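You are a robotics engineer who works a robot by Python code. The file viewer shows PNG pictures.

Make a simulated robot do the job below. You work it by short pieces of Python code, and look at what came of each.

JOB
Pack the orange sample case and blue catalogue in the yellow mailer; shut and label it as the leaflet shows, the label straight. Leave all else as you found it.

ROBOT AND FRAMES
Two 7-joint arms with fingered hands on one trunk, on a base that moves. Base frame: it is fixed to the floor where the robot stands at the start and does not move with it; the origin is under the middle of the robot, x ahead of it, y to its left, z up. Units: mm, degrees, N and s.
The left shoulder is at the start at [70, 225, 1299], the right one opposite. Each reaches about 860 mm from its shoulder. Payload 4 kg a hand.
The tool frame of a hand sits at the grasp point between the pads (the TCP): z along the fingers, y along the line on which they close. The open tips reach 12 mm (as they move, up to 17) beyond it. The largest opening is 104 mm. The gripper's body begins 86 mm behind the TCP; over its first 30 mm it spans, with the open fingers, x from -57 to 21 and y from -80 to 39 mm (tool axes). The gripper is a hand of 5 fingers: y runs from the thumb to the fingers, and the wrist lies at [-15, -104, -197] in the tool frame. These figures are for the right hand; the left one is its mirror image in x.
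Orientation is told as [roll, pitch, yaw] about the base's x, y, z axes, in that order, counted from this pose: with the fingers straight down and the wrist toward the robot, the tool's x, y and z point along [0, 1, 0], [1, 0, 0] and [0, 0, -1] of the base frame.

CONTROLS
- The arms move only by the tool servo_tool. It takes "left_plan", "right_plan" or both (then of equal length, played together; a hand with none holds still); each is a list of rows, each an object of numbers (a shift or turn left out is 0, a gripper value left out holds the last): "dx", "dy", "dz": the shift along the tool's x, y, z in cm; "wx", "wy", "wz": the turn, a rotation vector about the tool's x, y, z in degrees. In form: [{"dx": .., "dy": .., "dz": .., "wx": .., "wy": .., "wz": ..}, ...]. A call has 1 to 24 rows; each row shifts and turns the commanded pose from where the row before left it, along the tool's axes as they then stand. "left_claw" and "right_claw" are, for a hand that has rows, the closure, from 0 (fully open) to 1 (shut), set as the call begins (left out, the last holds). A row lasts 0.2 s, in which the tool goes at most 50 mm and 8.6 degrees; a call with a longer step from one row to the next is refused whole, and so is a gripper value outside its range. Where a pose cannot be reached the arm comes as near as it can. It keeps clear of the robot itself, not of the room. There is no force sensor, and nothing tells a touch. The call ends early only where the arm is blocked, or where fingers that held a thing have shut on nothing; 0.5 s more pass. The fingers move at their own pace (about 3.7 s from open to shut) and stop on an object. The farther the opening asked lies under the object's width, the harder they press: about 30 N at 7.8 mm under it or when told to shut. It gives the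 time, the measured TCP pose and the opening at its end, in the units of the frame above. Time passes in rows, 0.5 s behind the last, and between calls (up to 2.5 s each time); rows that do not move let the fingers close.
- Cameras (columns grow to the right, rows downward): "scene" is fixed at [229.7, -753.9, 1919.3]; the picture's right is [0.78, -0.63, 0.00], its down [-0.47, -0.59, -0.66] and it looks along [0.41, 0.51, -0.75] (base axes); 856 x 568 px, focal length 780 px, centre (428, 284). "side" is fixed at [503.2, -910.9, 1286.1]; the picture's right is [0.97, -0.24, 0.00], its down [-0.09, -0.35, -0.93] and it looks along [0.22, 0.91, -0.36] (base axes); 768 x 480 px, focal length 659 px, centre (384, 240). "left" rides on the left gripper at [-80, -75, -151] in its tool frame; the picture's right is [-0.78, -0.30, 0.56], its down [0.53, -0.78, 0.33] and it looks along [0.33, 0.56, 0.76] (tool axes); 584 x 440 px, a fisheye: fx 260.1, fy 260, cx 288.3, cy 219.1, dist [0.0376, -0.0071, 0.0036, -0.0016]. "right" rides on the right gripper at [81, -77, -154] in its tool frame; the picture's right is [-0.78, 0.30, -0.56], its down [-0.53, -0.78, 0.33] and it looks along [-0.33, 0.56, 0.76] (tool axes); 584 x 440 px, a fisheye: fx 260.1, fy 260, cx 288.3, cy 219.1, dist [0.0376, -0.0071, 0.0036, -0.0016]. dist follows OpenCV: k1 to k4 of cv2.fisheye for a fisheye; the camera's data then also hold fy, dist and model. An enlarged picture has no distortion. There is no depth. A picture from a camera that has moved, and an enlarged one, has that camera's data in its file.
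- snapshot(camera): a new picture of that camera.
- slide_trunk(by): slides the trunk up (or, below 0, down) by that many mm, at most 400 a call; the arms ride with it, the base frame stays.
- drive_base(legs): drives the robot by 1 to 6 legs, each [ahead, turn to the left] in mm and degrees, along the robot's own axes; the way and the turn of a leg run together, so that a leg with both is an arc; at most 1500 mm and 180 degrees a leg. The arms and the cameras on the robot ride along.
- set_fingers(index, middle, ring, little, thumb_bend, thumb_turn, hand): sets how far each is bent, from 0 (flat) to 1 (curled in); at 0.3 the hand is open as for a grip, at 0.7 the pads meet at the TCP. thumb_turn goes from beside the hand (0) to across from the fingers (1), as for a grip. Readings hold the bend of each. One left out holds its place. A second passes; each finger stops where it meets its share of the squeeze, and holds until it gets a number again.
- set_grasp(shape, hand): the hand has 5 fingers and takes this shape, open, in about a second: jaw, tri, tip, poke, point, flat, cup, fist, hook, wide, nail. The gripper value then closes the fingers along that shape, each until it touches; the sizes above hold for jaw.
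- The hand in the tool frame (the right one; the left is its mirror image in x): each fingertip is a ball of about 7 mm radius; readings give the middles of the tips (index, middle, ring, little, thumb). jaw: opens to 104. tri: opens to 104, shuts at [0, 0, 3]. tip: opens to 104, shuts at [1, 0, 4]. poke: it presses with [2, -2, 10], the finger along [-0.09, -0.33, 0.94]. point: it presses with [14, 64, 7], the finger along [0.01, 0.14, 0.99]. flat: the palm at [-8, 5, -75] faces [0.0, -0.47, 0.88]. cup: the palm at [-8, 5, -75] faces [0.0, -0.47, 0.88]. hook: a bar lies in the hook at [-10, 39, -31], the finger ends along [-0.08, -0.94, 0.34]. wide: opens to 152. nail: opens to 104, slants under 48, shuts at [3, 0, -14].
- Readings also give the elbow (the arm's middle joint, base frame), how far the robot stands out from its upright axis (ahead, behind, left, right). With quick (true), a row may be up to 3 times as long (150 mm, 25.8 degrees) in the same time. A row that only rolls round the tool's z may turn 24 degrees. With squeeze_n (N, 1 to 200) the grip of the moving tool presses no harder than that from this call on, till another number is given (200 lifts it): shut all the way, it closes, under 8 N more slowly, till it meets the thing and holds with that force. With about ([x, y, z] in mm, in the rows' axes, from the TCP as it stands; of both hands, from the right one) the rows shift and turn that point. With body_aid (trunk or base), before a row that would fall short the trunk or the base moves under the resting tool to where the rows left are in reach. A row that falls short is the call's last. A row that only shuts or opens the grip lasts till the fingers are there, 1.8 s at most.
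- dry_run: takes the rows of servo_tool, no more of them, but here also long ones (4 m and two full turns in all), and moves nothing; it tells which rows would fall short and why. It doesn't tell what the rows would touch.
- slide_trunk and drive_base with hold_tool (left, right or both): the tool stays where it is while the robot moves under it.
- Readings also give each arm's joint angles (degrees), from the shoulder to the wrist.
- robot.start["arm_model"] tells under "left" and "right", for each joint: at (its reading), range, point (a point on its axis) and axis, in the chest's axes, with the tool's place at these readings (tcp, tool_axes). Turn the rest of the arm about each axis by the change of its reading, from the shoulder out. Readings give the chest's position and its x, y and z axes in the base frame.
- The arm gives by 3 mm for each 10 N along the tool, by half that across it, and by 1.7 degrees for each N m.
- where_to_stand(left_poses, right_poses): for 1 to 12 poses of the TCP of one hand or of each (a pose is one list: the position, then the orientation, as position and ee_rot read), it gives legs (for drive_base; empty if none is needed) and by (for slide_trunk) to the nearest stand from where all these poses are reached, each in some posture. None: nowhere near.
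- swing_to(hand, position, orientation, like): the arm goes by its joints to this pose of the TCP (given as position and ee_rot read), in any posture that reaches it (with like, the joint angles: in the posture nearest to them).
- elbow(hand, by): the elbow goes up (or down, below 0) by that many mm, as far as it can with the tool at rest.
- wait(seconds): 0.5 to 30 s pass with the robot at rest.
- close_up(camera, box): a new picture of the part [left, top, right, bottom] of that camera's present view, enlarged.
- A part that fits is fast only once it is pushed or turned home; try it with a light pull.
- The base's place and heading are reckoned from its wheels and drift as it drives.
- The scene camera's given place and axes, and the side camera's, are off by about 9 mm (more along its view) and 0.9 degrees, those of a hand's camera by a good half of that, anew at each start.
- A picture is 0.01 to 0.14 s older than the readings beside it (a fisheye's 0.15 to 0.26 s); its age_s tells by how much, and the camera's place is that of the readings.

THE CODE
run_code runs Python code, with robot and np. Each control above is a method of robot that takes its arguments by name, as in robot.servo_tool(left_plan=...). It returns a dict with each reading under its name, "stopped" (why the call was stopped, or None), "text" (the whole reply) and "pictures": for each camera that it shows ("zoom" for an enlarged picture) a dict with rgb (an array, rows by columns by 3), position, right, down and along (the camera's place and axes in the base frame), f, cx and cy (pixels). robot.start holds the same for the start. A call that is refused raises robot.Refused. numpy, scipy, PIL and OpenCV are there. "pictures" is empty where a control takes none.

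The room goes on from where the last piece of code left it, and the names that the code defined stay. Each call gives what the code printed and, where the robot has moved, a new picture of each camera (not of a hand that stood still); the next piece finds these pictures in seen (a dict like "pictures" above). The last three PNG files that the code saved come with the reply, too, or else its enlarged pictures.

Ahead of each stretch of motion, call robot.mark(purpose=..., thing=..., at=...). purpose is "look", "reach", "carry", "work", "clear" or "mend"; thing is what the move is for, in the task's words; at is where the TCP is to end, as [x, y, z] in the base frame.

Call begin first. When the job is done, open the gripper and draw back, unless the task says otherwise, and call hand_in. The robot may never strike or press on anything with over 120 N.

Request:
begin()

```text
The code runs in /workdir/runs/start0.
t: 0.0
left_position: [511.9, 105.4, 1011.6]
left_ee_rot: [0.0, -0.1, -0.1]
left_opening: 103.7
left_shape: jaw
left_bend: [0.3, 0.3, 0.3, 0.3, 0.3, 0.97]
left_fingertips: [[-6.4, 57.5, 3.3], [11.3, 58.7, 3.5], [28.0, 59.8, 0.1], [43.4, 57.4, -19.6], [-0.6, -58.9, 1.3]]
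left_joint angles: [26.7, 12.7, -30.2, 117.9, 5.7, -102.4, 33.3]
left_elbow: [230.8, 286.6, 1015.1]
right_position: [398.3, -267.6, 1043.0]
right_ee_rot: [0.0, 0.0, 0.0]
right_opening: 103.7
right_shape: jaw
right_bend: [0.3, 0.3, 0.3, 0.3, 0.3, 0.97]
right_fingertips: [[5.4, 58.4, 2.5], [-10.8, 59.0, 4.5], [-28.0, 59.0, -0.3], [-42.9, 56.6, -19.2], [0.5, -58.7, 1.8]]
right_joint angles: [3.3, 34.3, 1.8, 143.8, 30.0, -103.6, 26.9]
right_elbow: [103.7, -410.7, 1027.7]
trunk travel left (down, up): [-794.0, 146.0]
robot x, y, heading: [2.0, -0.8, -0.0]
stands out: [589.0, 270.0, 357.0, 487.0]
chest position: [-0.6, 0.7, 1298.9]
chest axes: [[1.0, 0.0, -0.0001], [0.0, 1.0, 0.0001], [0.0001, -0.0001, 1.0]]
at 0 s; pictures: scene, right, left, side
```

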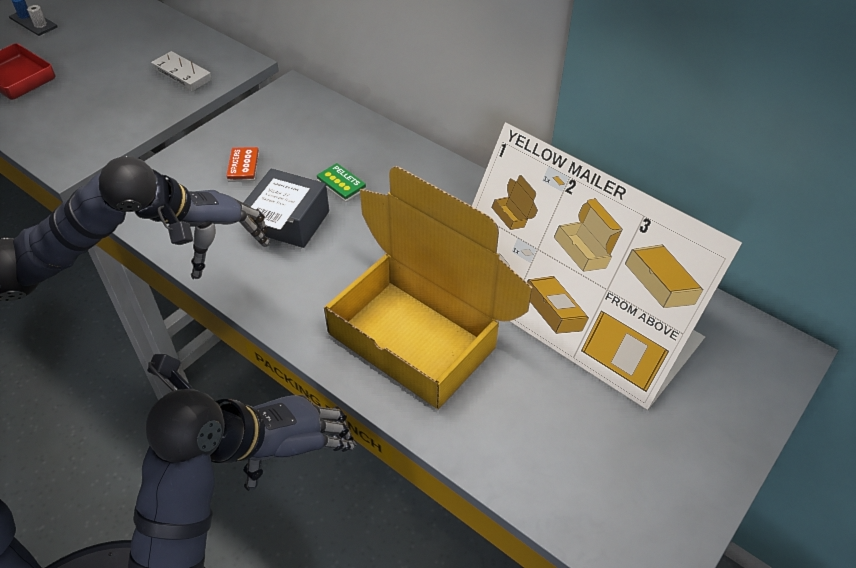

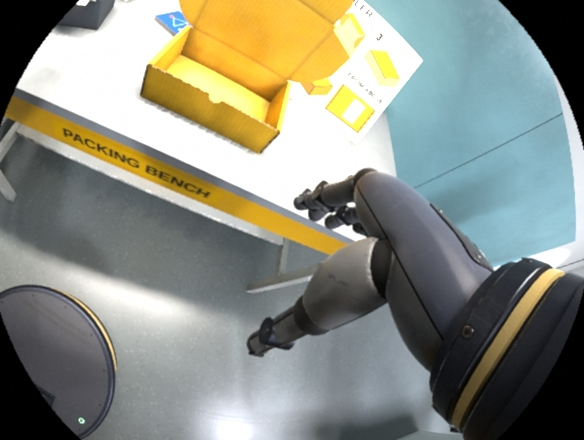

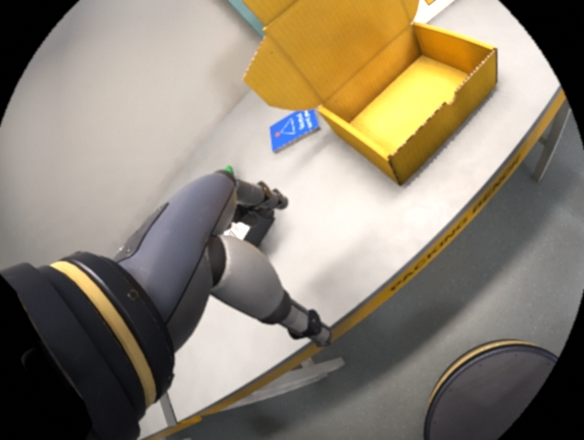

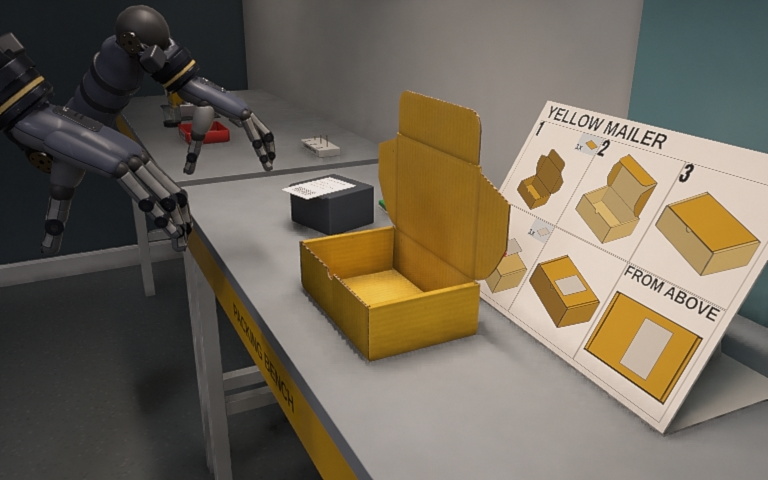

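```python
from PIL import Image
import json
def save(p,name): Image.fromarray(np.asarray(p['rgb']).astype(np.uint8)).save(name)
Z={}
def zoom(cam,box,name):
    r=robot.close_up(camera=cam,box=box)
    p=r['pictures']['zoom']; Z[name]=p; save(p,name+'.png'); 
    print(name,p['rgb'].shape,{k:v for k,v in p.items() if k!='rgb'})
    return p
zoom('scene',[470,110,750,420],'leaf1')
zoom('side',[470,90,768,440],'leaf2')
zoom('scene',[200,130,380,260],'items')
print(robot.start.keys())
print(robot.start['arm_model'])
```

```text
leaf1 (568, 856, 3) {'position': array([ 229.7, -753.9, 1919.3]), 'right': array([ 0.7783, -0.6279,  0.    ]), 'down': array([-0.4739, -0.5873, -0.6561]), 'along': array([ 0.412 ,  0.5106, -0.7547]), 'f': 1429.7, 'cx': 94.5, 'cy': 318.8, 'age_s': 0.024}
leaf2 (480, 768, 3) {'position': array([ 503.2, -910.9, 1286.1]), 'right': array([ 0.971, -0.239,  0.   ]), 'down': array([-0.0858, -0.3486, -0.9333]), 'along': array([ 0.2231,  0.9063, -0.359 ]), 'f': 904.3, 'cx': 241.4, 'cy': 205.7, 'age_s': 0.044}
items (568, 856, 3) {'position': array([ 229.7, -753.9, 1919.3]), 'right': array([ 0.7783, -0.6279,  0.    ]), 'down': array([-0.4739, -0.5873, -0.6561]), 'along': array([ 0.412 ,  0.5106, -0.7547]), 'f': 3409.2, 'cx': 1031.0, 'cy': 672.9, 'age_s': 0.024}
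dict_keys(['stopped', 'text', 't', 'left_position', 'left_ee_rot', 'left_opening', 'left_shape', 'left_bend', 'left_fingertips', 'left_joint angles', 'left_elbow', 'right_position', 'right_ee_rot', 'right_opening', 'right_shape', 'right_bend', 'right_fingertips', 'right_joint angles', 'right_elbow', 'trunk travel left (down, up)', 'robot x, y, heading', 'stands out', 'chest position', 'chest axes', 'pictures', 'arm_model'])
{'left': {'at': [26.67, 12.73, -30.19, 117.86, 5.71, -102.42, 33.33], 'range': [[-66.0, 170.0], [-23.0, 147.0], [-147.0, 147.0], [2.0, 144.0], [-164.0, 164.0], [-115.0, 115.0], [-172.0, 172.0]], 'point': [[69.8, 155.1, 0.1], [69.8, 225.1, 0.1], [113.2, 246.9, -86.2], [230.8, 288.0, -281.8], [298.0, 234.1, -228.7], [408.1, 121.0, -89.0], [441.2, 121.0, -132.9]], 'axis': [[0.0, -1.0, 0.0001], [0.8936, 0.0, 0.4489], [-0.4379, -0.2203, 0.8716], [-0.3638, -0.8431, -0.3959], [-0.5222, 0.5366, -0.6629], [-0.4387, -0.8355, -0.3307], [-0.6019, -0.0001, 0.7986]], 'slides': [False, False, False, False, False, False, False], 'tcp': [512.5, 106.0, -286.3], 'tool_axes': [[-0.0001, 1.0, 0.0], [1.0, 0.0001, 0.0001], [0.0001, 0.0, -1.0]]}, 'right': {'at': [3.26, 34.34, 1.84, 143.81, 30.04, -103.6, 26.89], 'range': [[-66.0, 170.0], [-23.0, 147.0], [-147.0, 147.0], [2.0, 144.0], [-164.0, 164.0], [-115.0, 115.0], [-172.0, 172.0]], 'point': [[69.8, -154.9, 0.1], [69.8, -224.9, 0.1], [74.5, -280.8, -81.5], [105.3, -411.6, -270.4], [176.5, -375.1, -208.6], [292.6, -282.4, -59.0], [325.7, -282.4, -102.9]], 'axis': [[0.0, -1.0, 0.0001], [-0.9984, 0.0, -0.0569], [0.047, -0.5641, -0.8244], [-0.0641, -0.8253, 0.5611], [0.5507, 0.4396, 0.7095], [0.3611, -0.8919, 0.2723], [0.6019, -0.0001, -0.7986]], 'slides': [False, False, False, False, False, False, False], 'tcp': [397.1, -267.4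, -256.2], 'tool_axes': [[0.0, 1.0, -0.0001], [1.0, 0.0, 0.0001], [0.0001, -0.0001, -1.0]]}}
at 0 s; pictures: leaf1.png, leaf2.png, items.png
```

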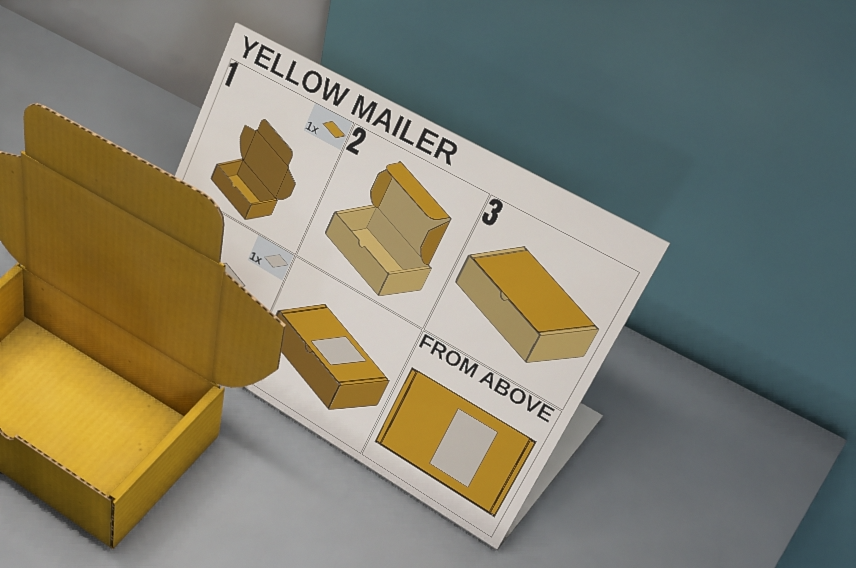

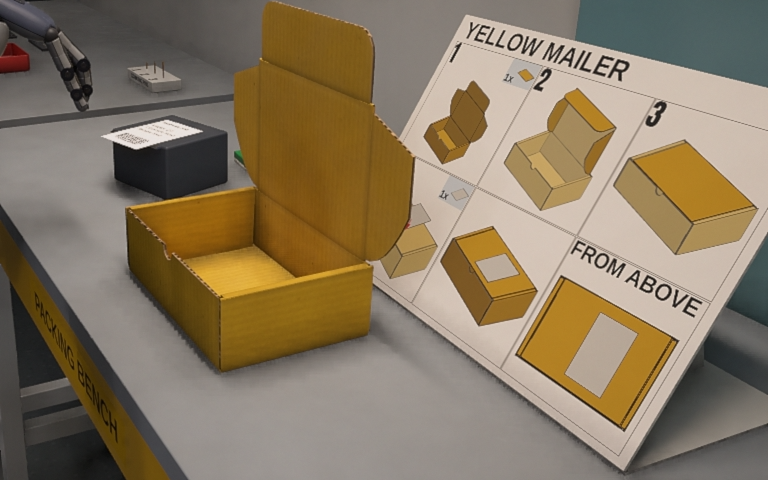

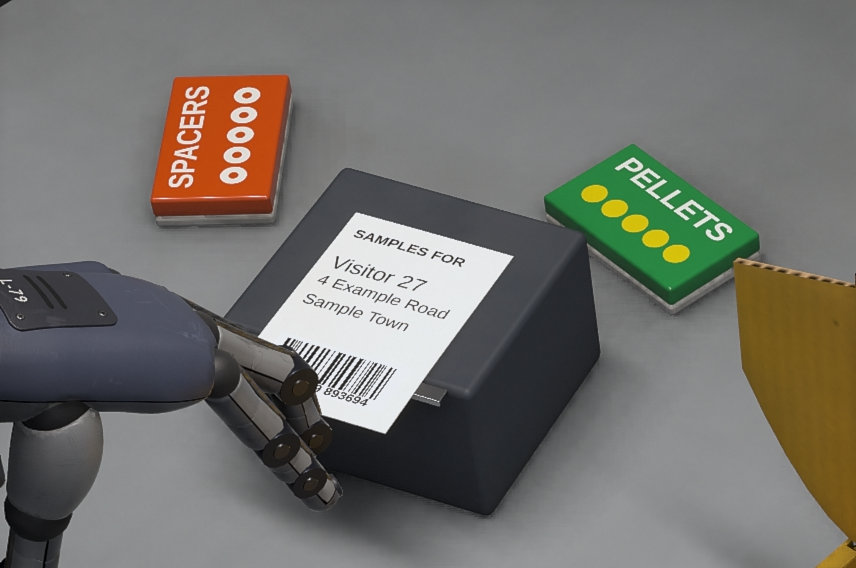

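```python
zoom('scene',[480,160,640,280],'a')
zoom('side',[500,135,680,250],'b')
zoom('side',[470,215,620,335],'c')
```

```text
a (568, 856, 3) {'position': array([ 229.7, -753.9, 1919.3]), 'right': array([ 0.7783, -0.6279,  0.    ]), 'down': array([-0.4739, -0.5873, -0.6561]), 'along': array([ 0.412 ,  0.5106, -0.7547]), 'f': 3693.3, 'cx': -196.8, 'cy': 586.9, 'age_s': 0.024}
b (480, 768, 3) {'position': array([ 503.2, -910.9, 1286.1]), 'right': array([ 0.971, -0.239,  0.   ]), 'down': array([-0.0858, -0.3486, -0.9333]), 'along': array([ 0.2231,  0.9063, -0.359 ]), 'f': 2752.3, 'cx': -475.8, 'cy': 438.3, 'age_s': 0.044}
c (480, 768, 3) {'position': array([ 503.2, -910.9, 1286.1]), 'right': array([ 0.971, -0.239,  0.   ]), 'down': array([-0.0858, -0.3486, -0.9333]), 'along': array([ 0.2231,  0.9063, -0.359 ]), 'f': 2637.6, 'cx': -260.0, 'cy': 100.0, 'age_s': 0.044}
at 0 s; pictures: a.png, b.png, c.png
```

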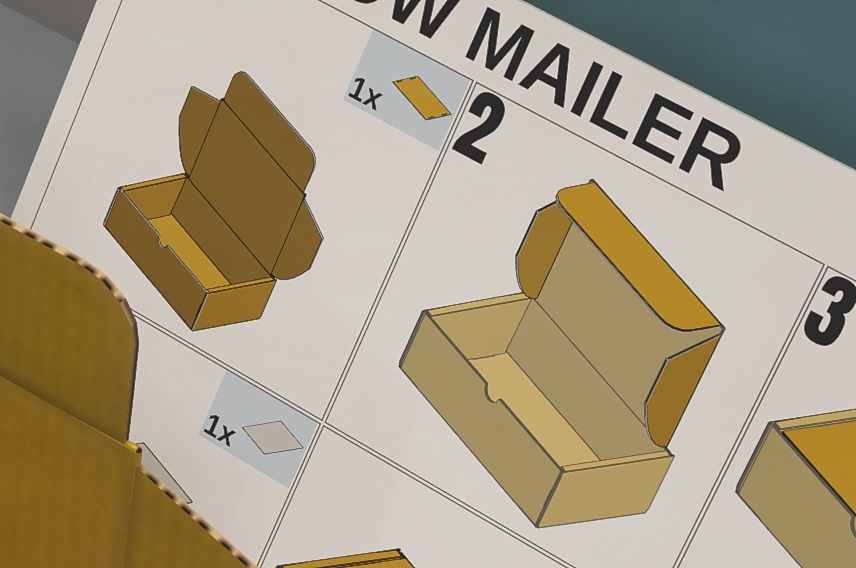

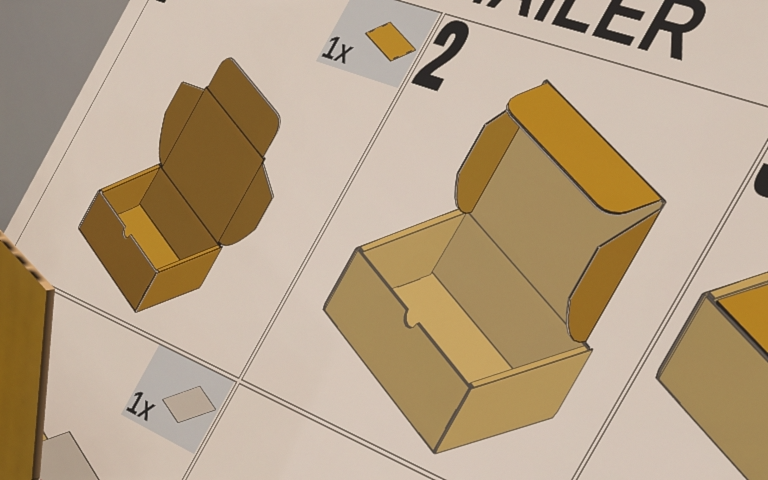

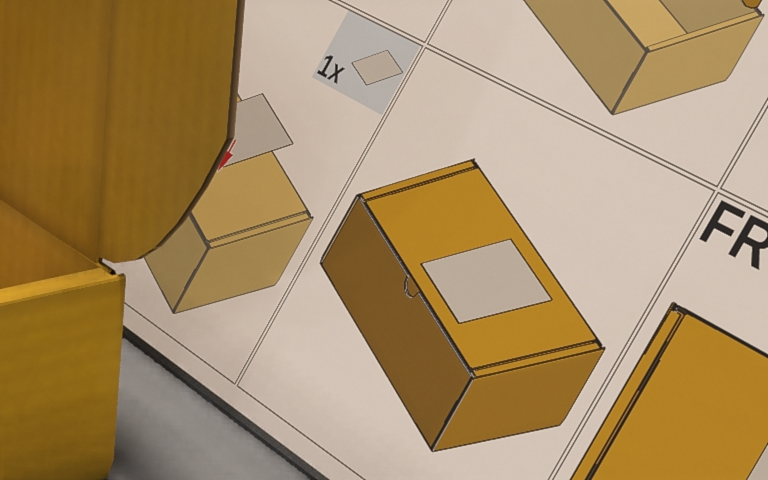

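```python
zoom('scene',[300,150,560,420],'box_sc')
zoom('side',[280,80,530,370],'box_si')
zoom('side',[570,270,720,420],'above')
```

```text
box_sc (568, 856, 3) {'position': array([ 229.7, -753.9, 1919.3]), 'right': array([ 0.7783, -0.6279,  0.    ]), 'down': array([-0.4739, -0.5873, -0.6561]), 'along': array([ 0.412 ,  0.5106, -0.7547]), 'f': 1641.5, 'cx': 423.8, 'cy': 281.9, 'age_s': 0.024}
box_si (480, 768, 3) {'position': array([ 503.2, -910.9, 1286.1]), 'right': array([ 0.971, -0.239,  0.   ]), 'down': array([-0.0858, -0.3486, -0.9333]), 'along': array([ 0.2231,  0.9063, -0.359 ]), 'f': 1091.4, 'cx': 349.2, 'cy': 264.8, 'age_s': 0.044}
above (480, 768, 3) {'position': array([ 503.2, -910.9, 1286.1]), 'right': array([ 0.971, -0.239,  0.   ]), 'down': array([-0.0858, -0.3486, -0.9333]), 'along': array([ 0.2231,  0.9063, -0.359 ]), 'f': 2110.1, 'cx': -451.2, 'cy': -96.0, 'age_s': 0.044}
at 0 s; pictures: box_sc.png, box_si.png, above.png
```

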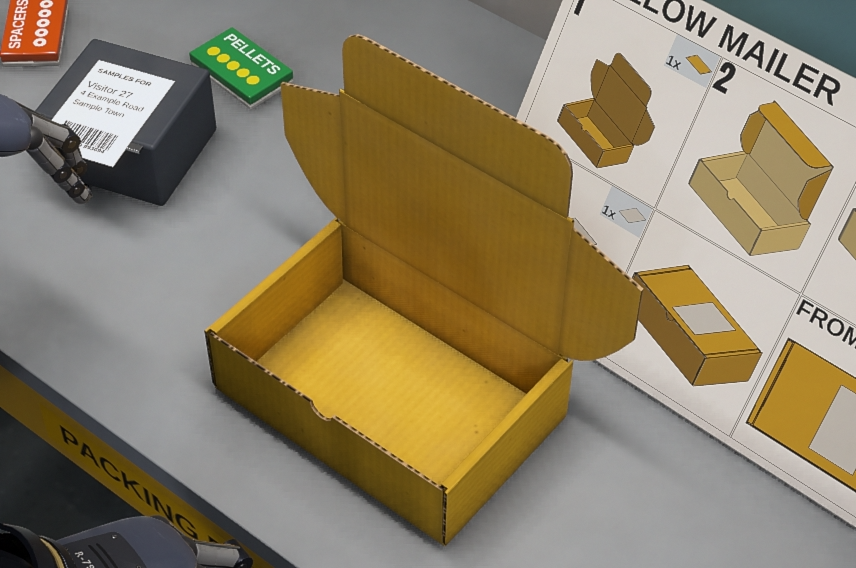

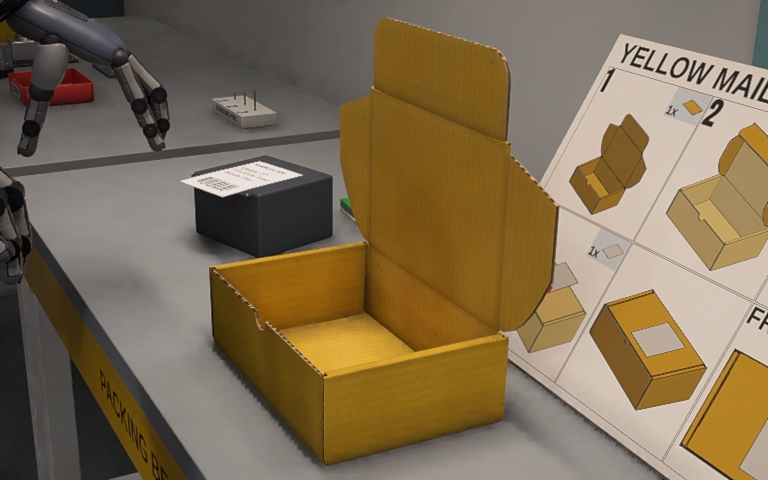

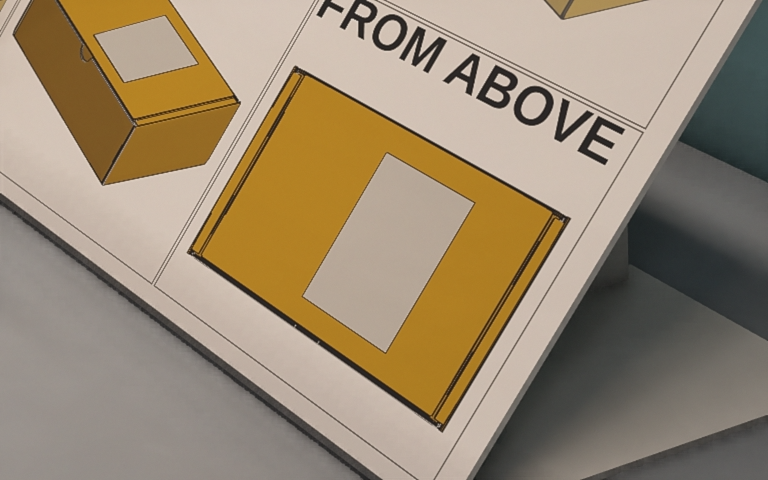

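```python
zoom('left',[240,80,360,170],'cat_l')
zoom('left',[240,0,520,210],'box_l')
zoom('right',[120,0,360,180],'box_r')
```

```text
cat_l (584, 584, 3) {'position': array([ 437.7,   26. , 1164.4]), 'right': array([-0.296 , -0.7764, -0.5564]), 'down': array([-0.7765,  0.5348, -0.3331]), 'along': array([ 0.5562,  0.3335, -0.7612]), 'f': 1133.2, 'cx': 233.0, 'cy': 740.4, 'age_s': 0.185}
box_l (584, 584, 3) {'position': array([ 437.7,   26. , 1164.4]), 'right': array([-0.296 , -0.7764, -0.5564]), 'down': array([-0.7765,  0.5348, -0.3331]), 'along': array([ 0.5562,  0.3335, -0.7612]), 'f': 244.8, 'cx': 59.0, 'cy': 524.7, 'age_s': 0.185}
box_r (584, 584, 3) {'position': array([ 319.8, -185.2, 1195.3]), 'right': array([ 0.2969, -0.7756,  0.557 ]), 'down': array([-0.7767, -0.5355, -0.3317]), 'along': array([ 0.5556, -0.3341, -0.7614]), 'f': 425.4, 'cx': 428.7, 'cy': 603.8, 'age_s': 0.234}
at 0 s; pictures: cat_l.png, box_l.png, box_r.png
```

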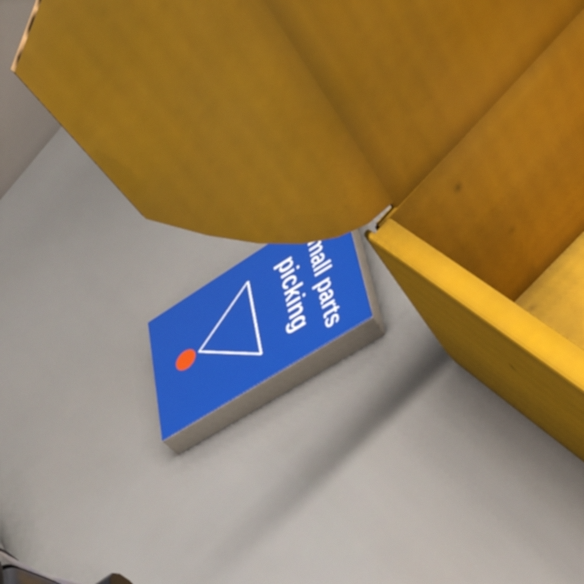

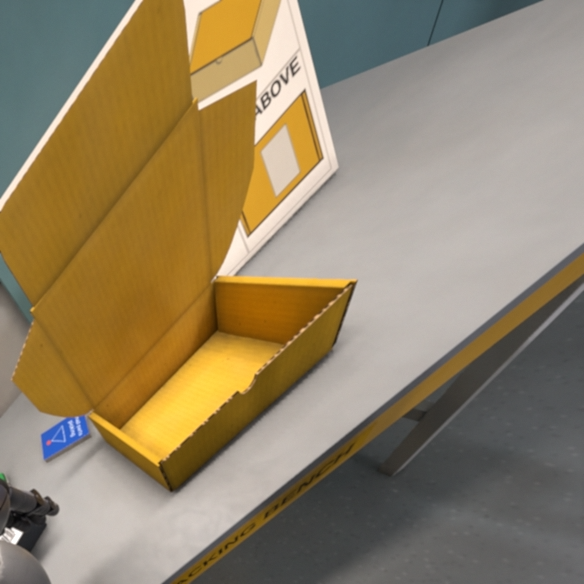

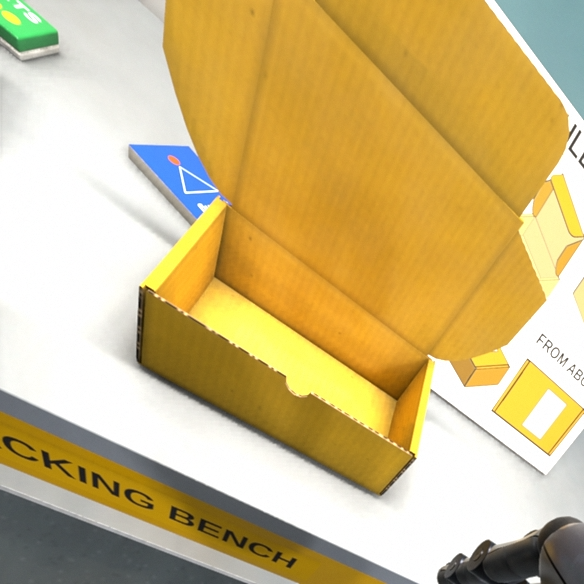

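```python
import cv2
from scipy.spatial.transform import Rotation as Rot
np.set_printoptions(precision=1,suppress=True,linewidth=160)
def camR(p): return np.array([p['right'],p['down'],p['along']],float).T
def ray(p,uv):
    if p.get('dist') is not None and p.get('model'):
        K=np.array([[p['f'],0,p['cx']],[0,p.get('fy',p['f']),p['cy']],[0,0,1]],float)
        n=cv2.fisheye.undistortPoints(np.array([[uv]],float),K,np.array(p['dist'],float))[0,0]
    else: n=[(uv[0]-p['cx'])/p['f'],(uv[1]-p['cy'])/p['f']]
    d=camR(p)@np.array([n[0],n[1],1.]); return np.array(p['position'],float),d/np.linalg.norm(d)
def tri(*obs):
    A=np.zeros((3,3));b=np.zeros(3);rs=[ray(p,uv) for p,uv in obs]
    for o,d in rs:
        M=np.eye(3)-np.outer(d,d);A+=M;b+=M@o
    X=np.linalg.solve(A,b)
    return X,[round(float(np.linalg.norm(np.cross(X-o,d))),1) for o,d in rs]
def onz(p,uv,z):
    o,d=ray(p,uv);return o+d*(z-o[2])/d[2]
def proj(p,X):
    X=np.atleast_2d(X);c=(X-np.array(p['position']))@camR(p)
    if p.get('dist') is not None and p.get('model'):
        K=np.array([[p['f'],0,p['cx']],[0,p.get('fy',p['f']),p['cy']],[0,0,1]],float)
        return cv2.fisheye.distortPoints((c[:,:2]/c[:,2:]).reshape(-1,1,2),K,np.array(p['dist'],float))[:,0]
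    return c[:,:2]/c[:,2:]*p['f']+[p['cx'],p['cy']]
S0=robot.start['pictures']
print({k:v for k,v in S0['left'].items() if k!='rgb'})
for n,a,b in [('FLt',(206,331),(210,268)),('FRt',(444,489),(325,377)),('FRb',(445,544),(326,464)),('BRt',(572,363),(508,336)),('BRb',(567,414),(503,419)),('BLt',(334,220),(365,242)),('lidTL',(342,91),(373,88)),('lidTR',(572,218),(510,143)),('wingL',(282,82),(340,107)),('wingR',(642,289),(557,206))]:
    print(n,*tri((Z['box_sc'],a),(Z['box_si'],b)))
zoom('scene',[315,240,455,340],'s1')
zoom('scene',[400,300,540,415],'s2')
zoom('scene',[350,155,490,260],'s3')
```

```text
{'position': array([ 437.7,   26. , 1164.4]), 'right': array([-0.3, -0.8, -0.6]), 'down': array([-0.8,  0.5, -0.3]), 'along': array([ 0.6,  0.3, -0.8]), 'f': 260.1, 'cx': 288.3, 'cy': 219.1, 'fy': 260.0, 'dist': array([ 0., -0.,  0., -0.]), 'model': 'fisheye', 'age_s': 0.185}
FLt [597.9 -30.4 946.4] [1.7, 1.7]
FRt [ 648.5 -256.1  946.5] [1.3, 1.3]
FRb [ 647.5 -259.9  880. ] [1.0, 1.0]
BRt [ 792.4 -231.   950.4] [1.9, 1.9]
BRb [ 794.4 -228.6  880.4] [3.2, 3.2]
BLt [744.2   1.7 946.3] [1.5, 1.5]
lidTL [ 748.7  -10.3 1091.8] [2.9, 2.9]
lidTR [ 794.3 -213.  1091.8] [3.1, 3.1]
wingL [ 735.7   52.7 1062.6] [4.3, 4.3]
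wingR [ 805.2 -274.5 1064. ] [3.6, 3.6]
s1 (568, 856, 3) {'position': array([ 229.7, -753.9, 1919.3]), 'right': array([ 0.8, -0.6,  0. ]), 'down': array([-0.5, -0.6, -0.7]), 'along': array([ 0.4,  0.5, -0.8]), 'f': 4432.0, 'cx': 672.2, 'cy': 249.9, 'age_s': 0.024}
s2 (568, 856, 3) {'position': array([ 229.7, -753.9, 1919.3]), 'right': array([ 0.8, -0.6,  0. ]), 'down': array([-0.5, -0.6, -0.7]), 'along': array([ 0.4,  0.5, -0.8]), 'f': 3853.9, 'cx': 220.6, 'cy': -79.0, 'age_s': 0.024}
s3 (568, 856, 3) {'position': array([ 229.7, -753.9, 1919.3]), 'right': array([ 0.8, -0.6,  0. ]), 'down': array([-0.5, -0.6, -0.7]), 'along': array([ 0.4,  0.5, -0.8]), 'f': 4221.0, 'cx': 471.3, 'cy': 697.8, 'age_s': 0.024}
at 0 s; pictures: s1.png, s2.png, s3.png
```

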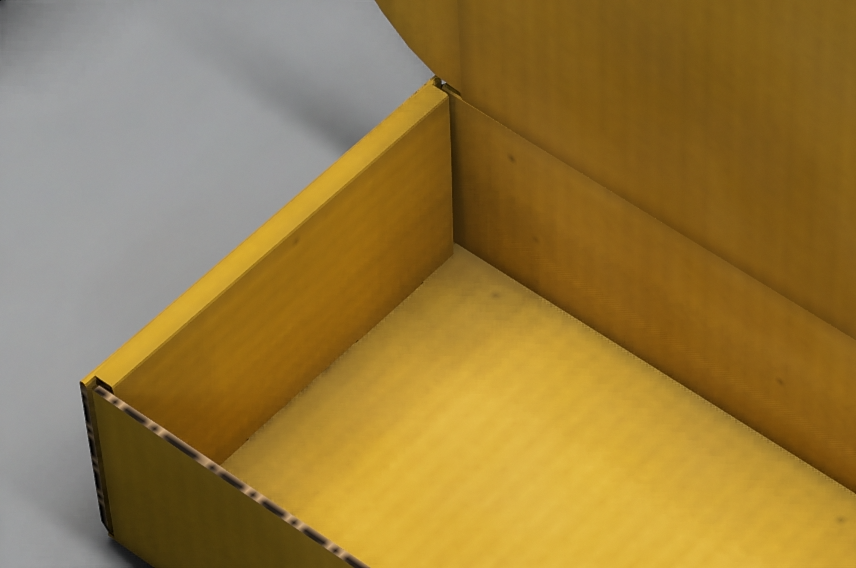

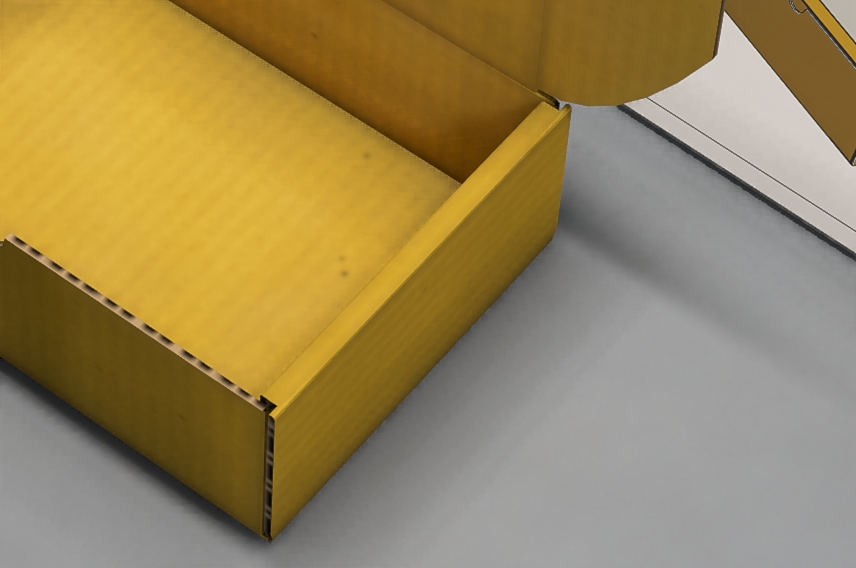

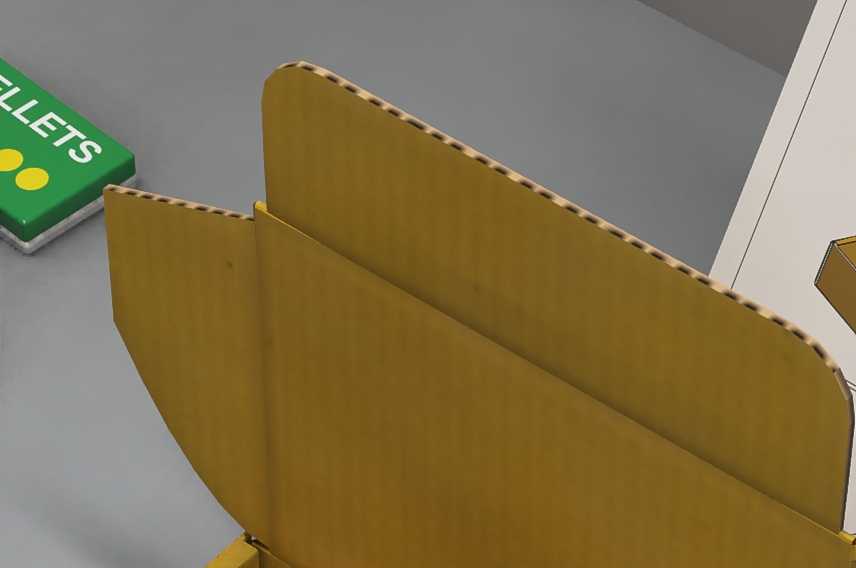

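```python
zoom('side',[275,165,415,255],'t1')
zoom('side',[350,265,500,365],'t2')
zoom('side',[370,85,530,215],'t3')
```

```text
t1 (480, 768, 3) {'position': array([ 503.2, -910.9, 1286.1]), 'right': array([ 1. , -0.2,  0. ]), 'down': array([-0.1, -0.3, -0.9]), 'along': array([ 0.2,  0.9, -0.4]), 'f': 3516.8, 'cx': 592.0, 'cy': 400.0, 'age_s': 0.044}
t2 (480, 768, 3) {'position': array([ 503.2, -910.9, 1286.1]), 'right': array([ 1. , -0.2,  0. ]), 'down': array([-0.1, -0.3, -0.9]), 'along': array([ 0.2,  0.9, -0.4]), 'f': 3165.1, 'cx': 187.2, 'cy': -120.0, 'age_s': 0.044}
t3 (480, 768, 3) {'position': array([ 503.2, -910.9, 1286.1]), 'right': array([ 1. , -0.2,  0. ]), 'down': array([-0.1, -0.3, -0.9]), 'along': array([ 0.2,  0.9, -0.4]), 'f': 2434.7, 'cx': 140.3, 'cy': 572.3, 'age_s': 0.044}
at 0 s; pictures: t1.png, t2.png, t3.png
```

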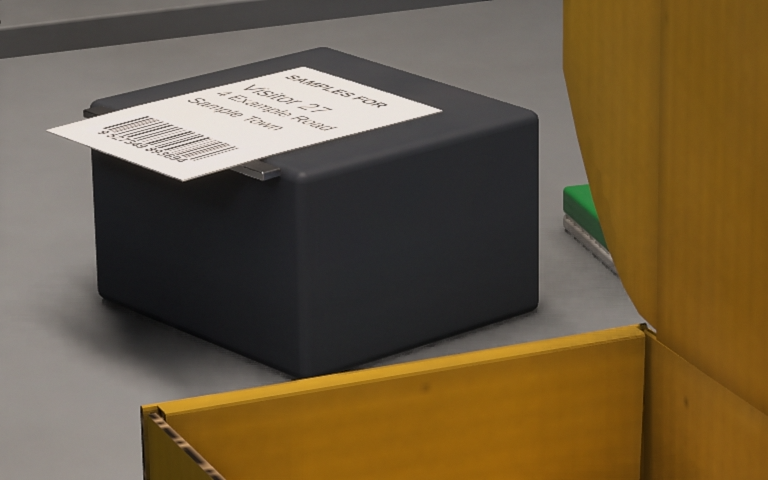

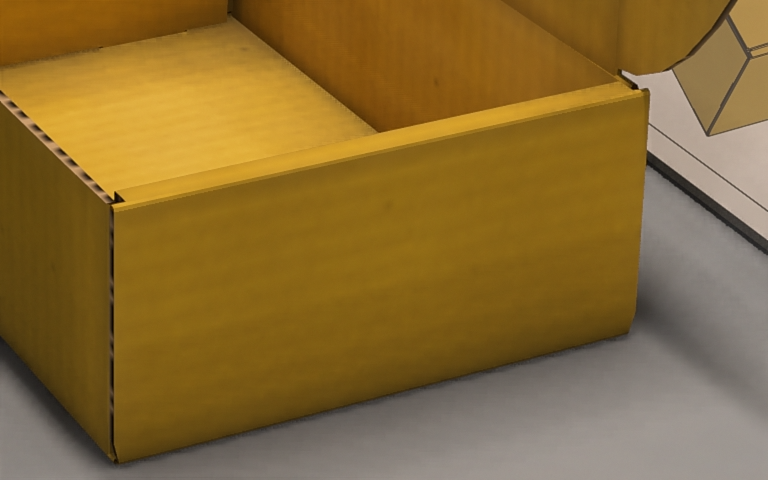

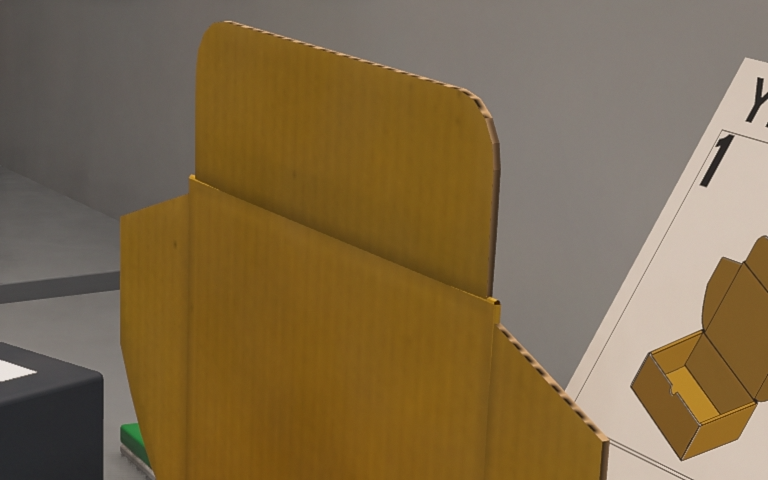

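```python
R0=np.array([[0,1,0],[1,0,0],[0,0,-1.]]).T
def Rof(e): return Rot.from_euler('xyz',e,degrees=True).as_matrix()@R0
def Eof(R): return Rot.from_matrix(R@R0.T).as_euler('xyz',degrees=True)
st=robot.start
def tips(st,h): return np.array(st[h+'_position'])+np.array(st[h+'_fingertips'])@Rof(st[h+'_ee_rot']).T
def mark(p,pts,name,lines=None,r=3):
    im=np.ascontiguousarray(p['rgb']).astype(np.uint8).copy()
    for i,uv in enumerate(proj(p,pts)):
        if np.all(np.abs(uv)<5000):
            cv2.circle(im,(int(round(uv[0])),int(round(uv[1]))),r,(255,0,0),1); cv2.putText(im,str(i),(int(uv[0])+5,int(uv[1])),0,0.4,(0,255,0))
    for L in lines or []:
        cv2.polylines(im,[np.round(proj(p,L)).astype(np.int32)],False,(0,255,255),1)
    Image.fromarray(im).save(name)
T=np.vstack([tips(st,'left'),tips(st,'right')]);print(T)
zoom('scene',[175,190,285,290],'f1');zoom('scene',[235,390,365,500],'f2');zoom('side',[30,120,290,270],'f3')
for n in ['f1','f2','f3']: mark(Z[n],T,n+'.png'); print(proj(Z[n],T))
```

```text
[[ 569.4   98.9 1008.4]
 [ 570.6  116.6 1008.2]
 [ 571.7  133.3 1011.6]
 [ 569.3  148.7 1031.3]
 [ 453.   104.9 1010.2]
 [ 456.7 -262.2 1040.5]
 [ 457.3 -278.4 1038.5]
 [ 457.3 -295.6 1043.3]
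 [ 454.9 -310.5 1062.2]
 [ 339.6 -267.1 1041.2]]
f1 (568, 856, 3) {'position': array([ 229.7, -753.9, 1919.3]), 'right': array([ 0.8, -0.6,  0. ]), 'down': array([-0.5, -0.6, -0.7]), 'along': array([ 0.4,  0.5, -0.8]), 'f': 4432.0, 'cx': 1552.6, 'cy': 533.9, 'age_s': 0.024}
f2 (568, 856, 3) {'position': array([ 229.7, -753.9, 1919.3]), 'right': array([ 0.8, -0.6,  0. ]), 'down': array([-0.5, -0.6, -0.7]), 'along': array([ 0.4,  0.5, -0.8]), 'f': 4029.1, 'cx': 1088.9, 'cy': -547.3, 'age_s': 0.024}
f3 (480, 768, 3) {'position': array([ 503.2, -910.9, 1286.1]), 'right': array([ 1. , -0.2,  0. ]), 'down': array([-0.1, -0.3, -0.9]), 'along': array([ 0.2,  0.9, -0.4]), 'f': 1947.8, 'cx': 1045.7, 'cy': 372.9, 'age_s': 0.044}
[[ 601.2  308.6]
 [ 573.1  272.6]
 [ 544.7  230.3]
 [ 498.1  155.8]
 [ 221.3  483.9]
 [ 971.8 1326.5]
 [1015.1 1378.3]
 [1056.8 1420.1]
 [1079.4 1429.5]
 [ 532.7 1637.3]]
[[ 224.  -752.1]
 [ 198.4 -784.9]
 [ 172.6 -823.3]
 [ 130.3 -891.1]
 [-121.4 -592.8]
 [ 560.9  173.2]
 [ 600.3  220.3]
 [ 638.2  258.3]
 [ 658.7  266.9]
 [ 161.7  455.8]]
[[710.7 186.5]
 [710.3 178.1]
 [709.5 164. ]
 [700.5 122.3]
 [482.6 194.6]
 [460.  393.6]
 [460.8 416.3]
 [457.5 422.2]
 [441.5 385. ]
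 [ 86.3 428.7]]
at 0 s; pictures: f1.png, f2.png, f3.png
```

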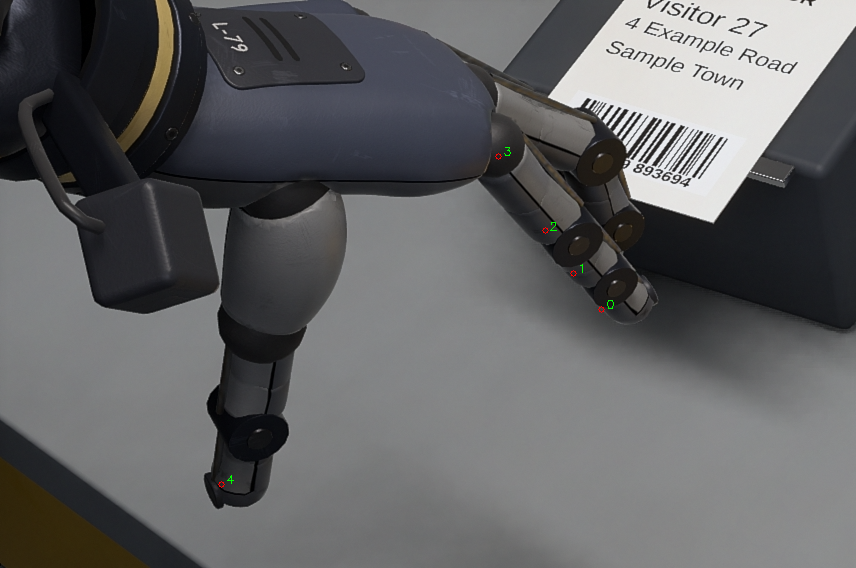

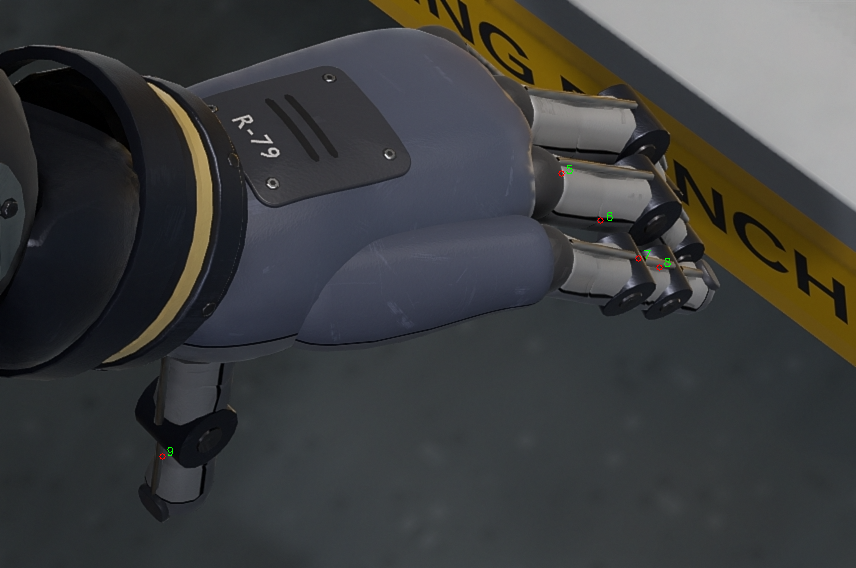

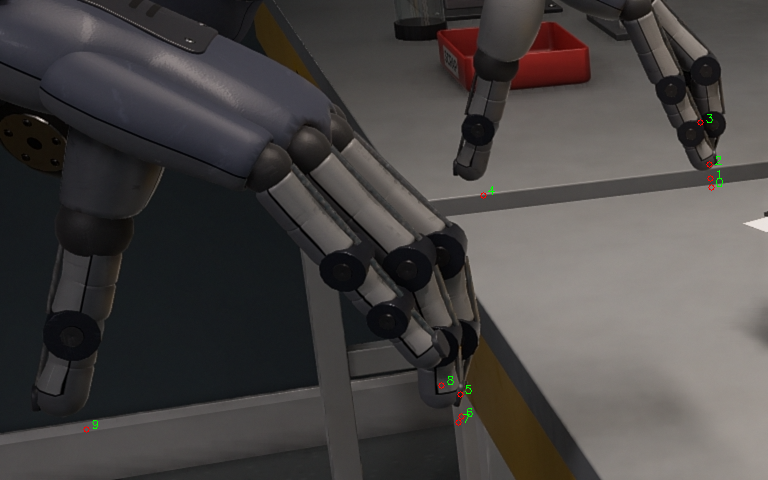

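```python
zoom('left',[200,160,400,360],'g1');zoom('right',[200,165,400,365],'g2');zoom('left',[305,85,435,195],'g3')
for n in ['g1','g2']: mark(Z[n],T,n+'.png'); print(proj(Z[n],T))
```

```text
g1 (584, 584, 3) {'position': array([ 437.7,   26. , 1164.4]), 'right': array([-0.3, -0.8, -0.6]), 'down': array([-0.8,  0.5, -0.3]), 'along': array([ 0.6,  0.3, -0.8]), 'f': 656.1, 'cx': 253.9, 'cy': 164.0, 'age_s': 0.185}
g2 (584, 584, 3) {'position': array([ 319.8, -185.2, 1195.3]), 'right': array([ 0.3, -0.8,  0.6]), 'down': array([-0.8, -0.5, -0.3]), 'along': array([ 0.6, -0.3, -0.8]), 'f': 651.1, 'cx': 253.9, 'cy': 149.1, 'age_s': 0.234}
g3 (584, 584, 3) {'position': array([ 437.7,   26. , 1164.4]), 'right': array([-0.3, -0.8, -0.6]), 'down': array([-0.8,  0.5, -0.3]), 'along': array([ 0.6,  0.3, -0.8]), 'f': 938.0, 'cx': -60.4, 'cy': 630.3, 'age_s': 0.185}
[[   227.3    129.7]
 [   186.9    156. ]
 [   144.     176.1]
 [    70.7    187.6]
 [   340.2    516.1]
 [ 21740.7  -9387.5]
 [ 38040.2 -16941.9]
 [-48711.6  23268.5]
 [ -8007.1   4367.3]
 [ -3390.8    607.2]]
[[ -622.2  -844.7]
 [ -695.2  -909.9]
 [ -776.7  -997.1]
 [ -929.7 -1214.4]
 [-1338.   -940. ]
 [  295.8   108.3]
 [  327.8   135.1]
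 [  372.7   156.9]
 [  442.3   167.9]
 [  185.2   482. ]]
at 0 s; pictures: g3.png, g1.png, g2.png
```

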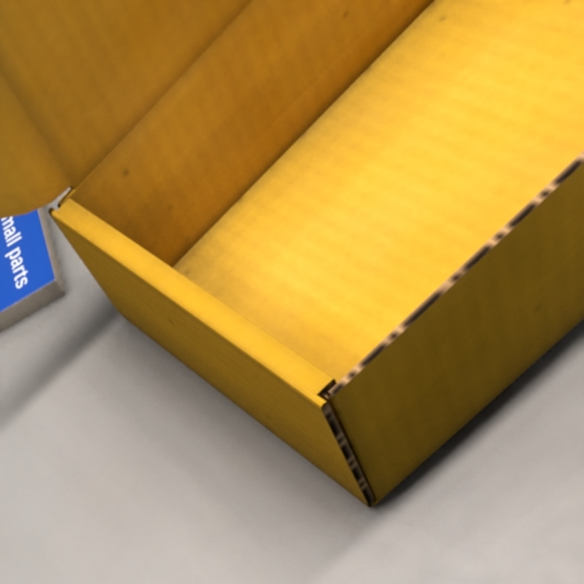

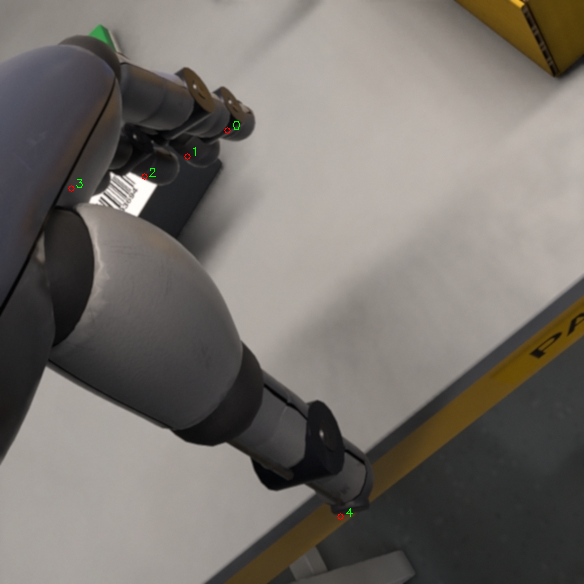

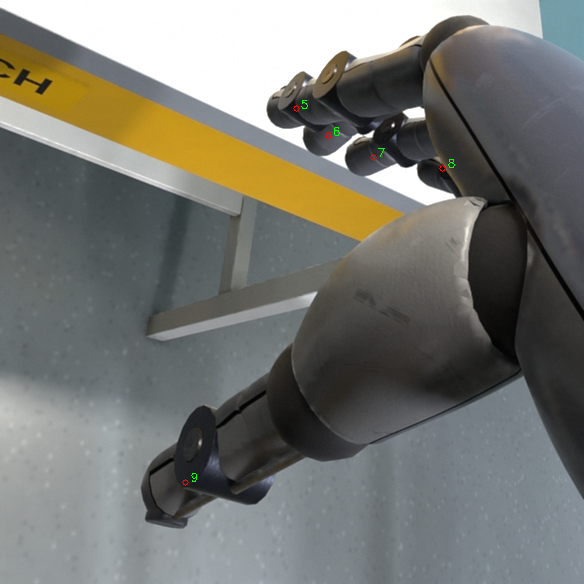

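```python
zoom('left',[395,5,515,115],'g4');zoom('right',[125,5,230,110],'g5');zoom('right',[220,60,330,165],'g6')
```

```text
g4 (584, 584, 3) {'position': array([ 437.7,   26. , 1164.4]), 'right': array([-0.3, -0.8, -0.6]), 'down': array([-0.8,  0.5, -0.3]), 'along': array([ 0.6,  0.3, -0.8]), 'f': 343.5, 'cx': -152.8, 'cy': 736.5, 'age_s': 0.185}
g5 (584, 584, 3) {'position': array([ 319.8, -185.2, 1195.3]), 'right': array([ 0.3, -0.8,  0.6]), 'down': array([-0.8, -0.5, -0.3]), 'along': array([ 0.6, -0.3, -0.8]), 'f': 734.1, 'cx': 728.8, 'cy': 914.3, 'age_s': 0.234}
g6 (584, 584, 3) {'position': array([ 319.8, -185.2, 1195.3]), 'right': array([ 0.3, -0.8,  0.6]), 'down': array([-0.8, -0.5, -0.3]), 'along': array([ 0.6, -0.3, -0.8]), 'f': 1177.3, 'cx': 362.9, 'cy': 832.4, 'age_s': 0.234}
at 0 s; pictures: g4.png, g5.png, g6.png
```

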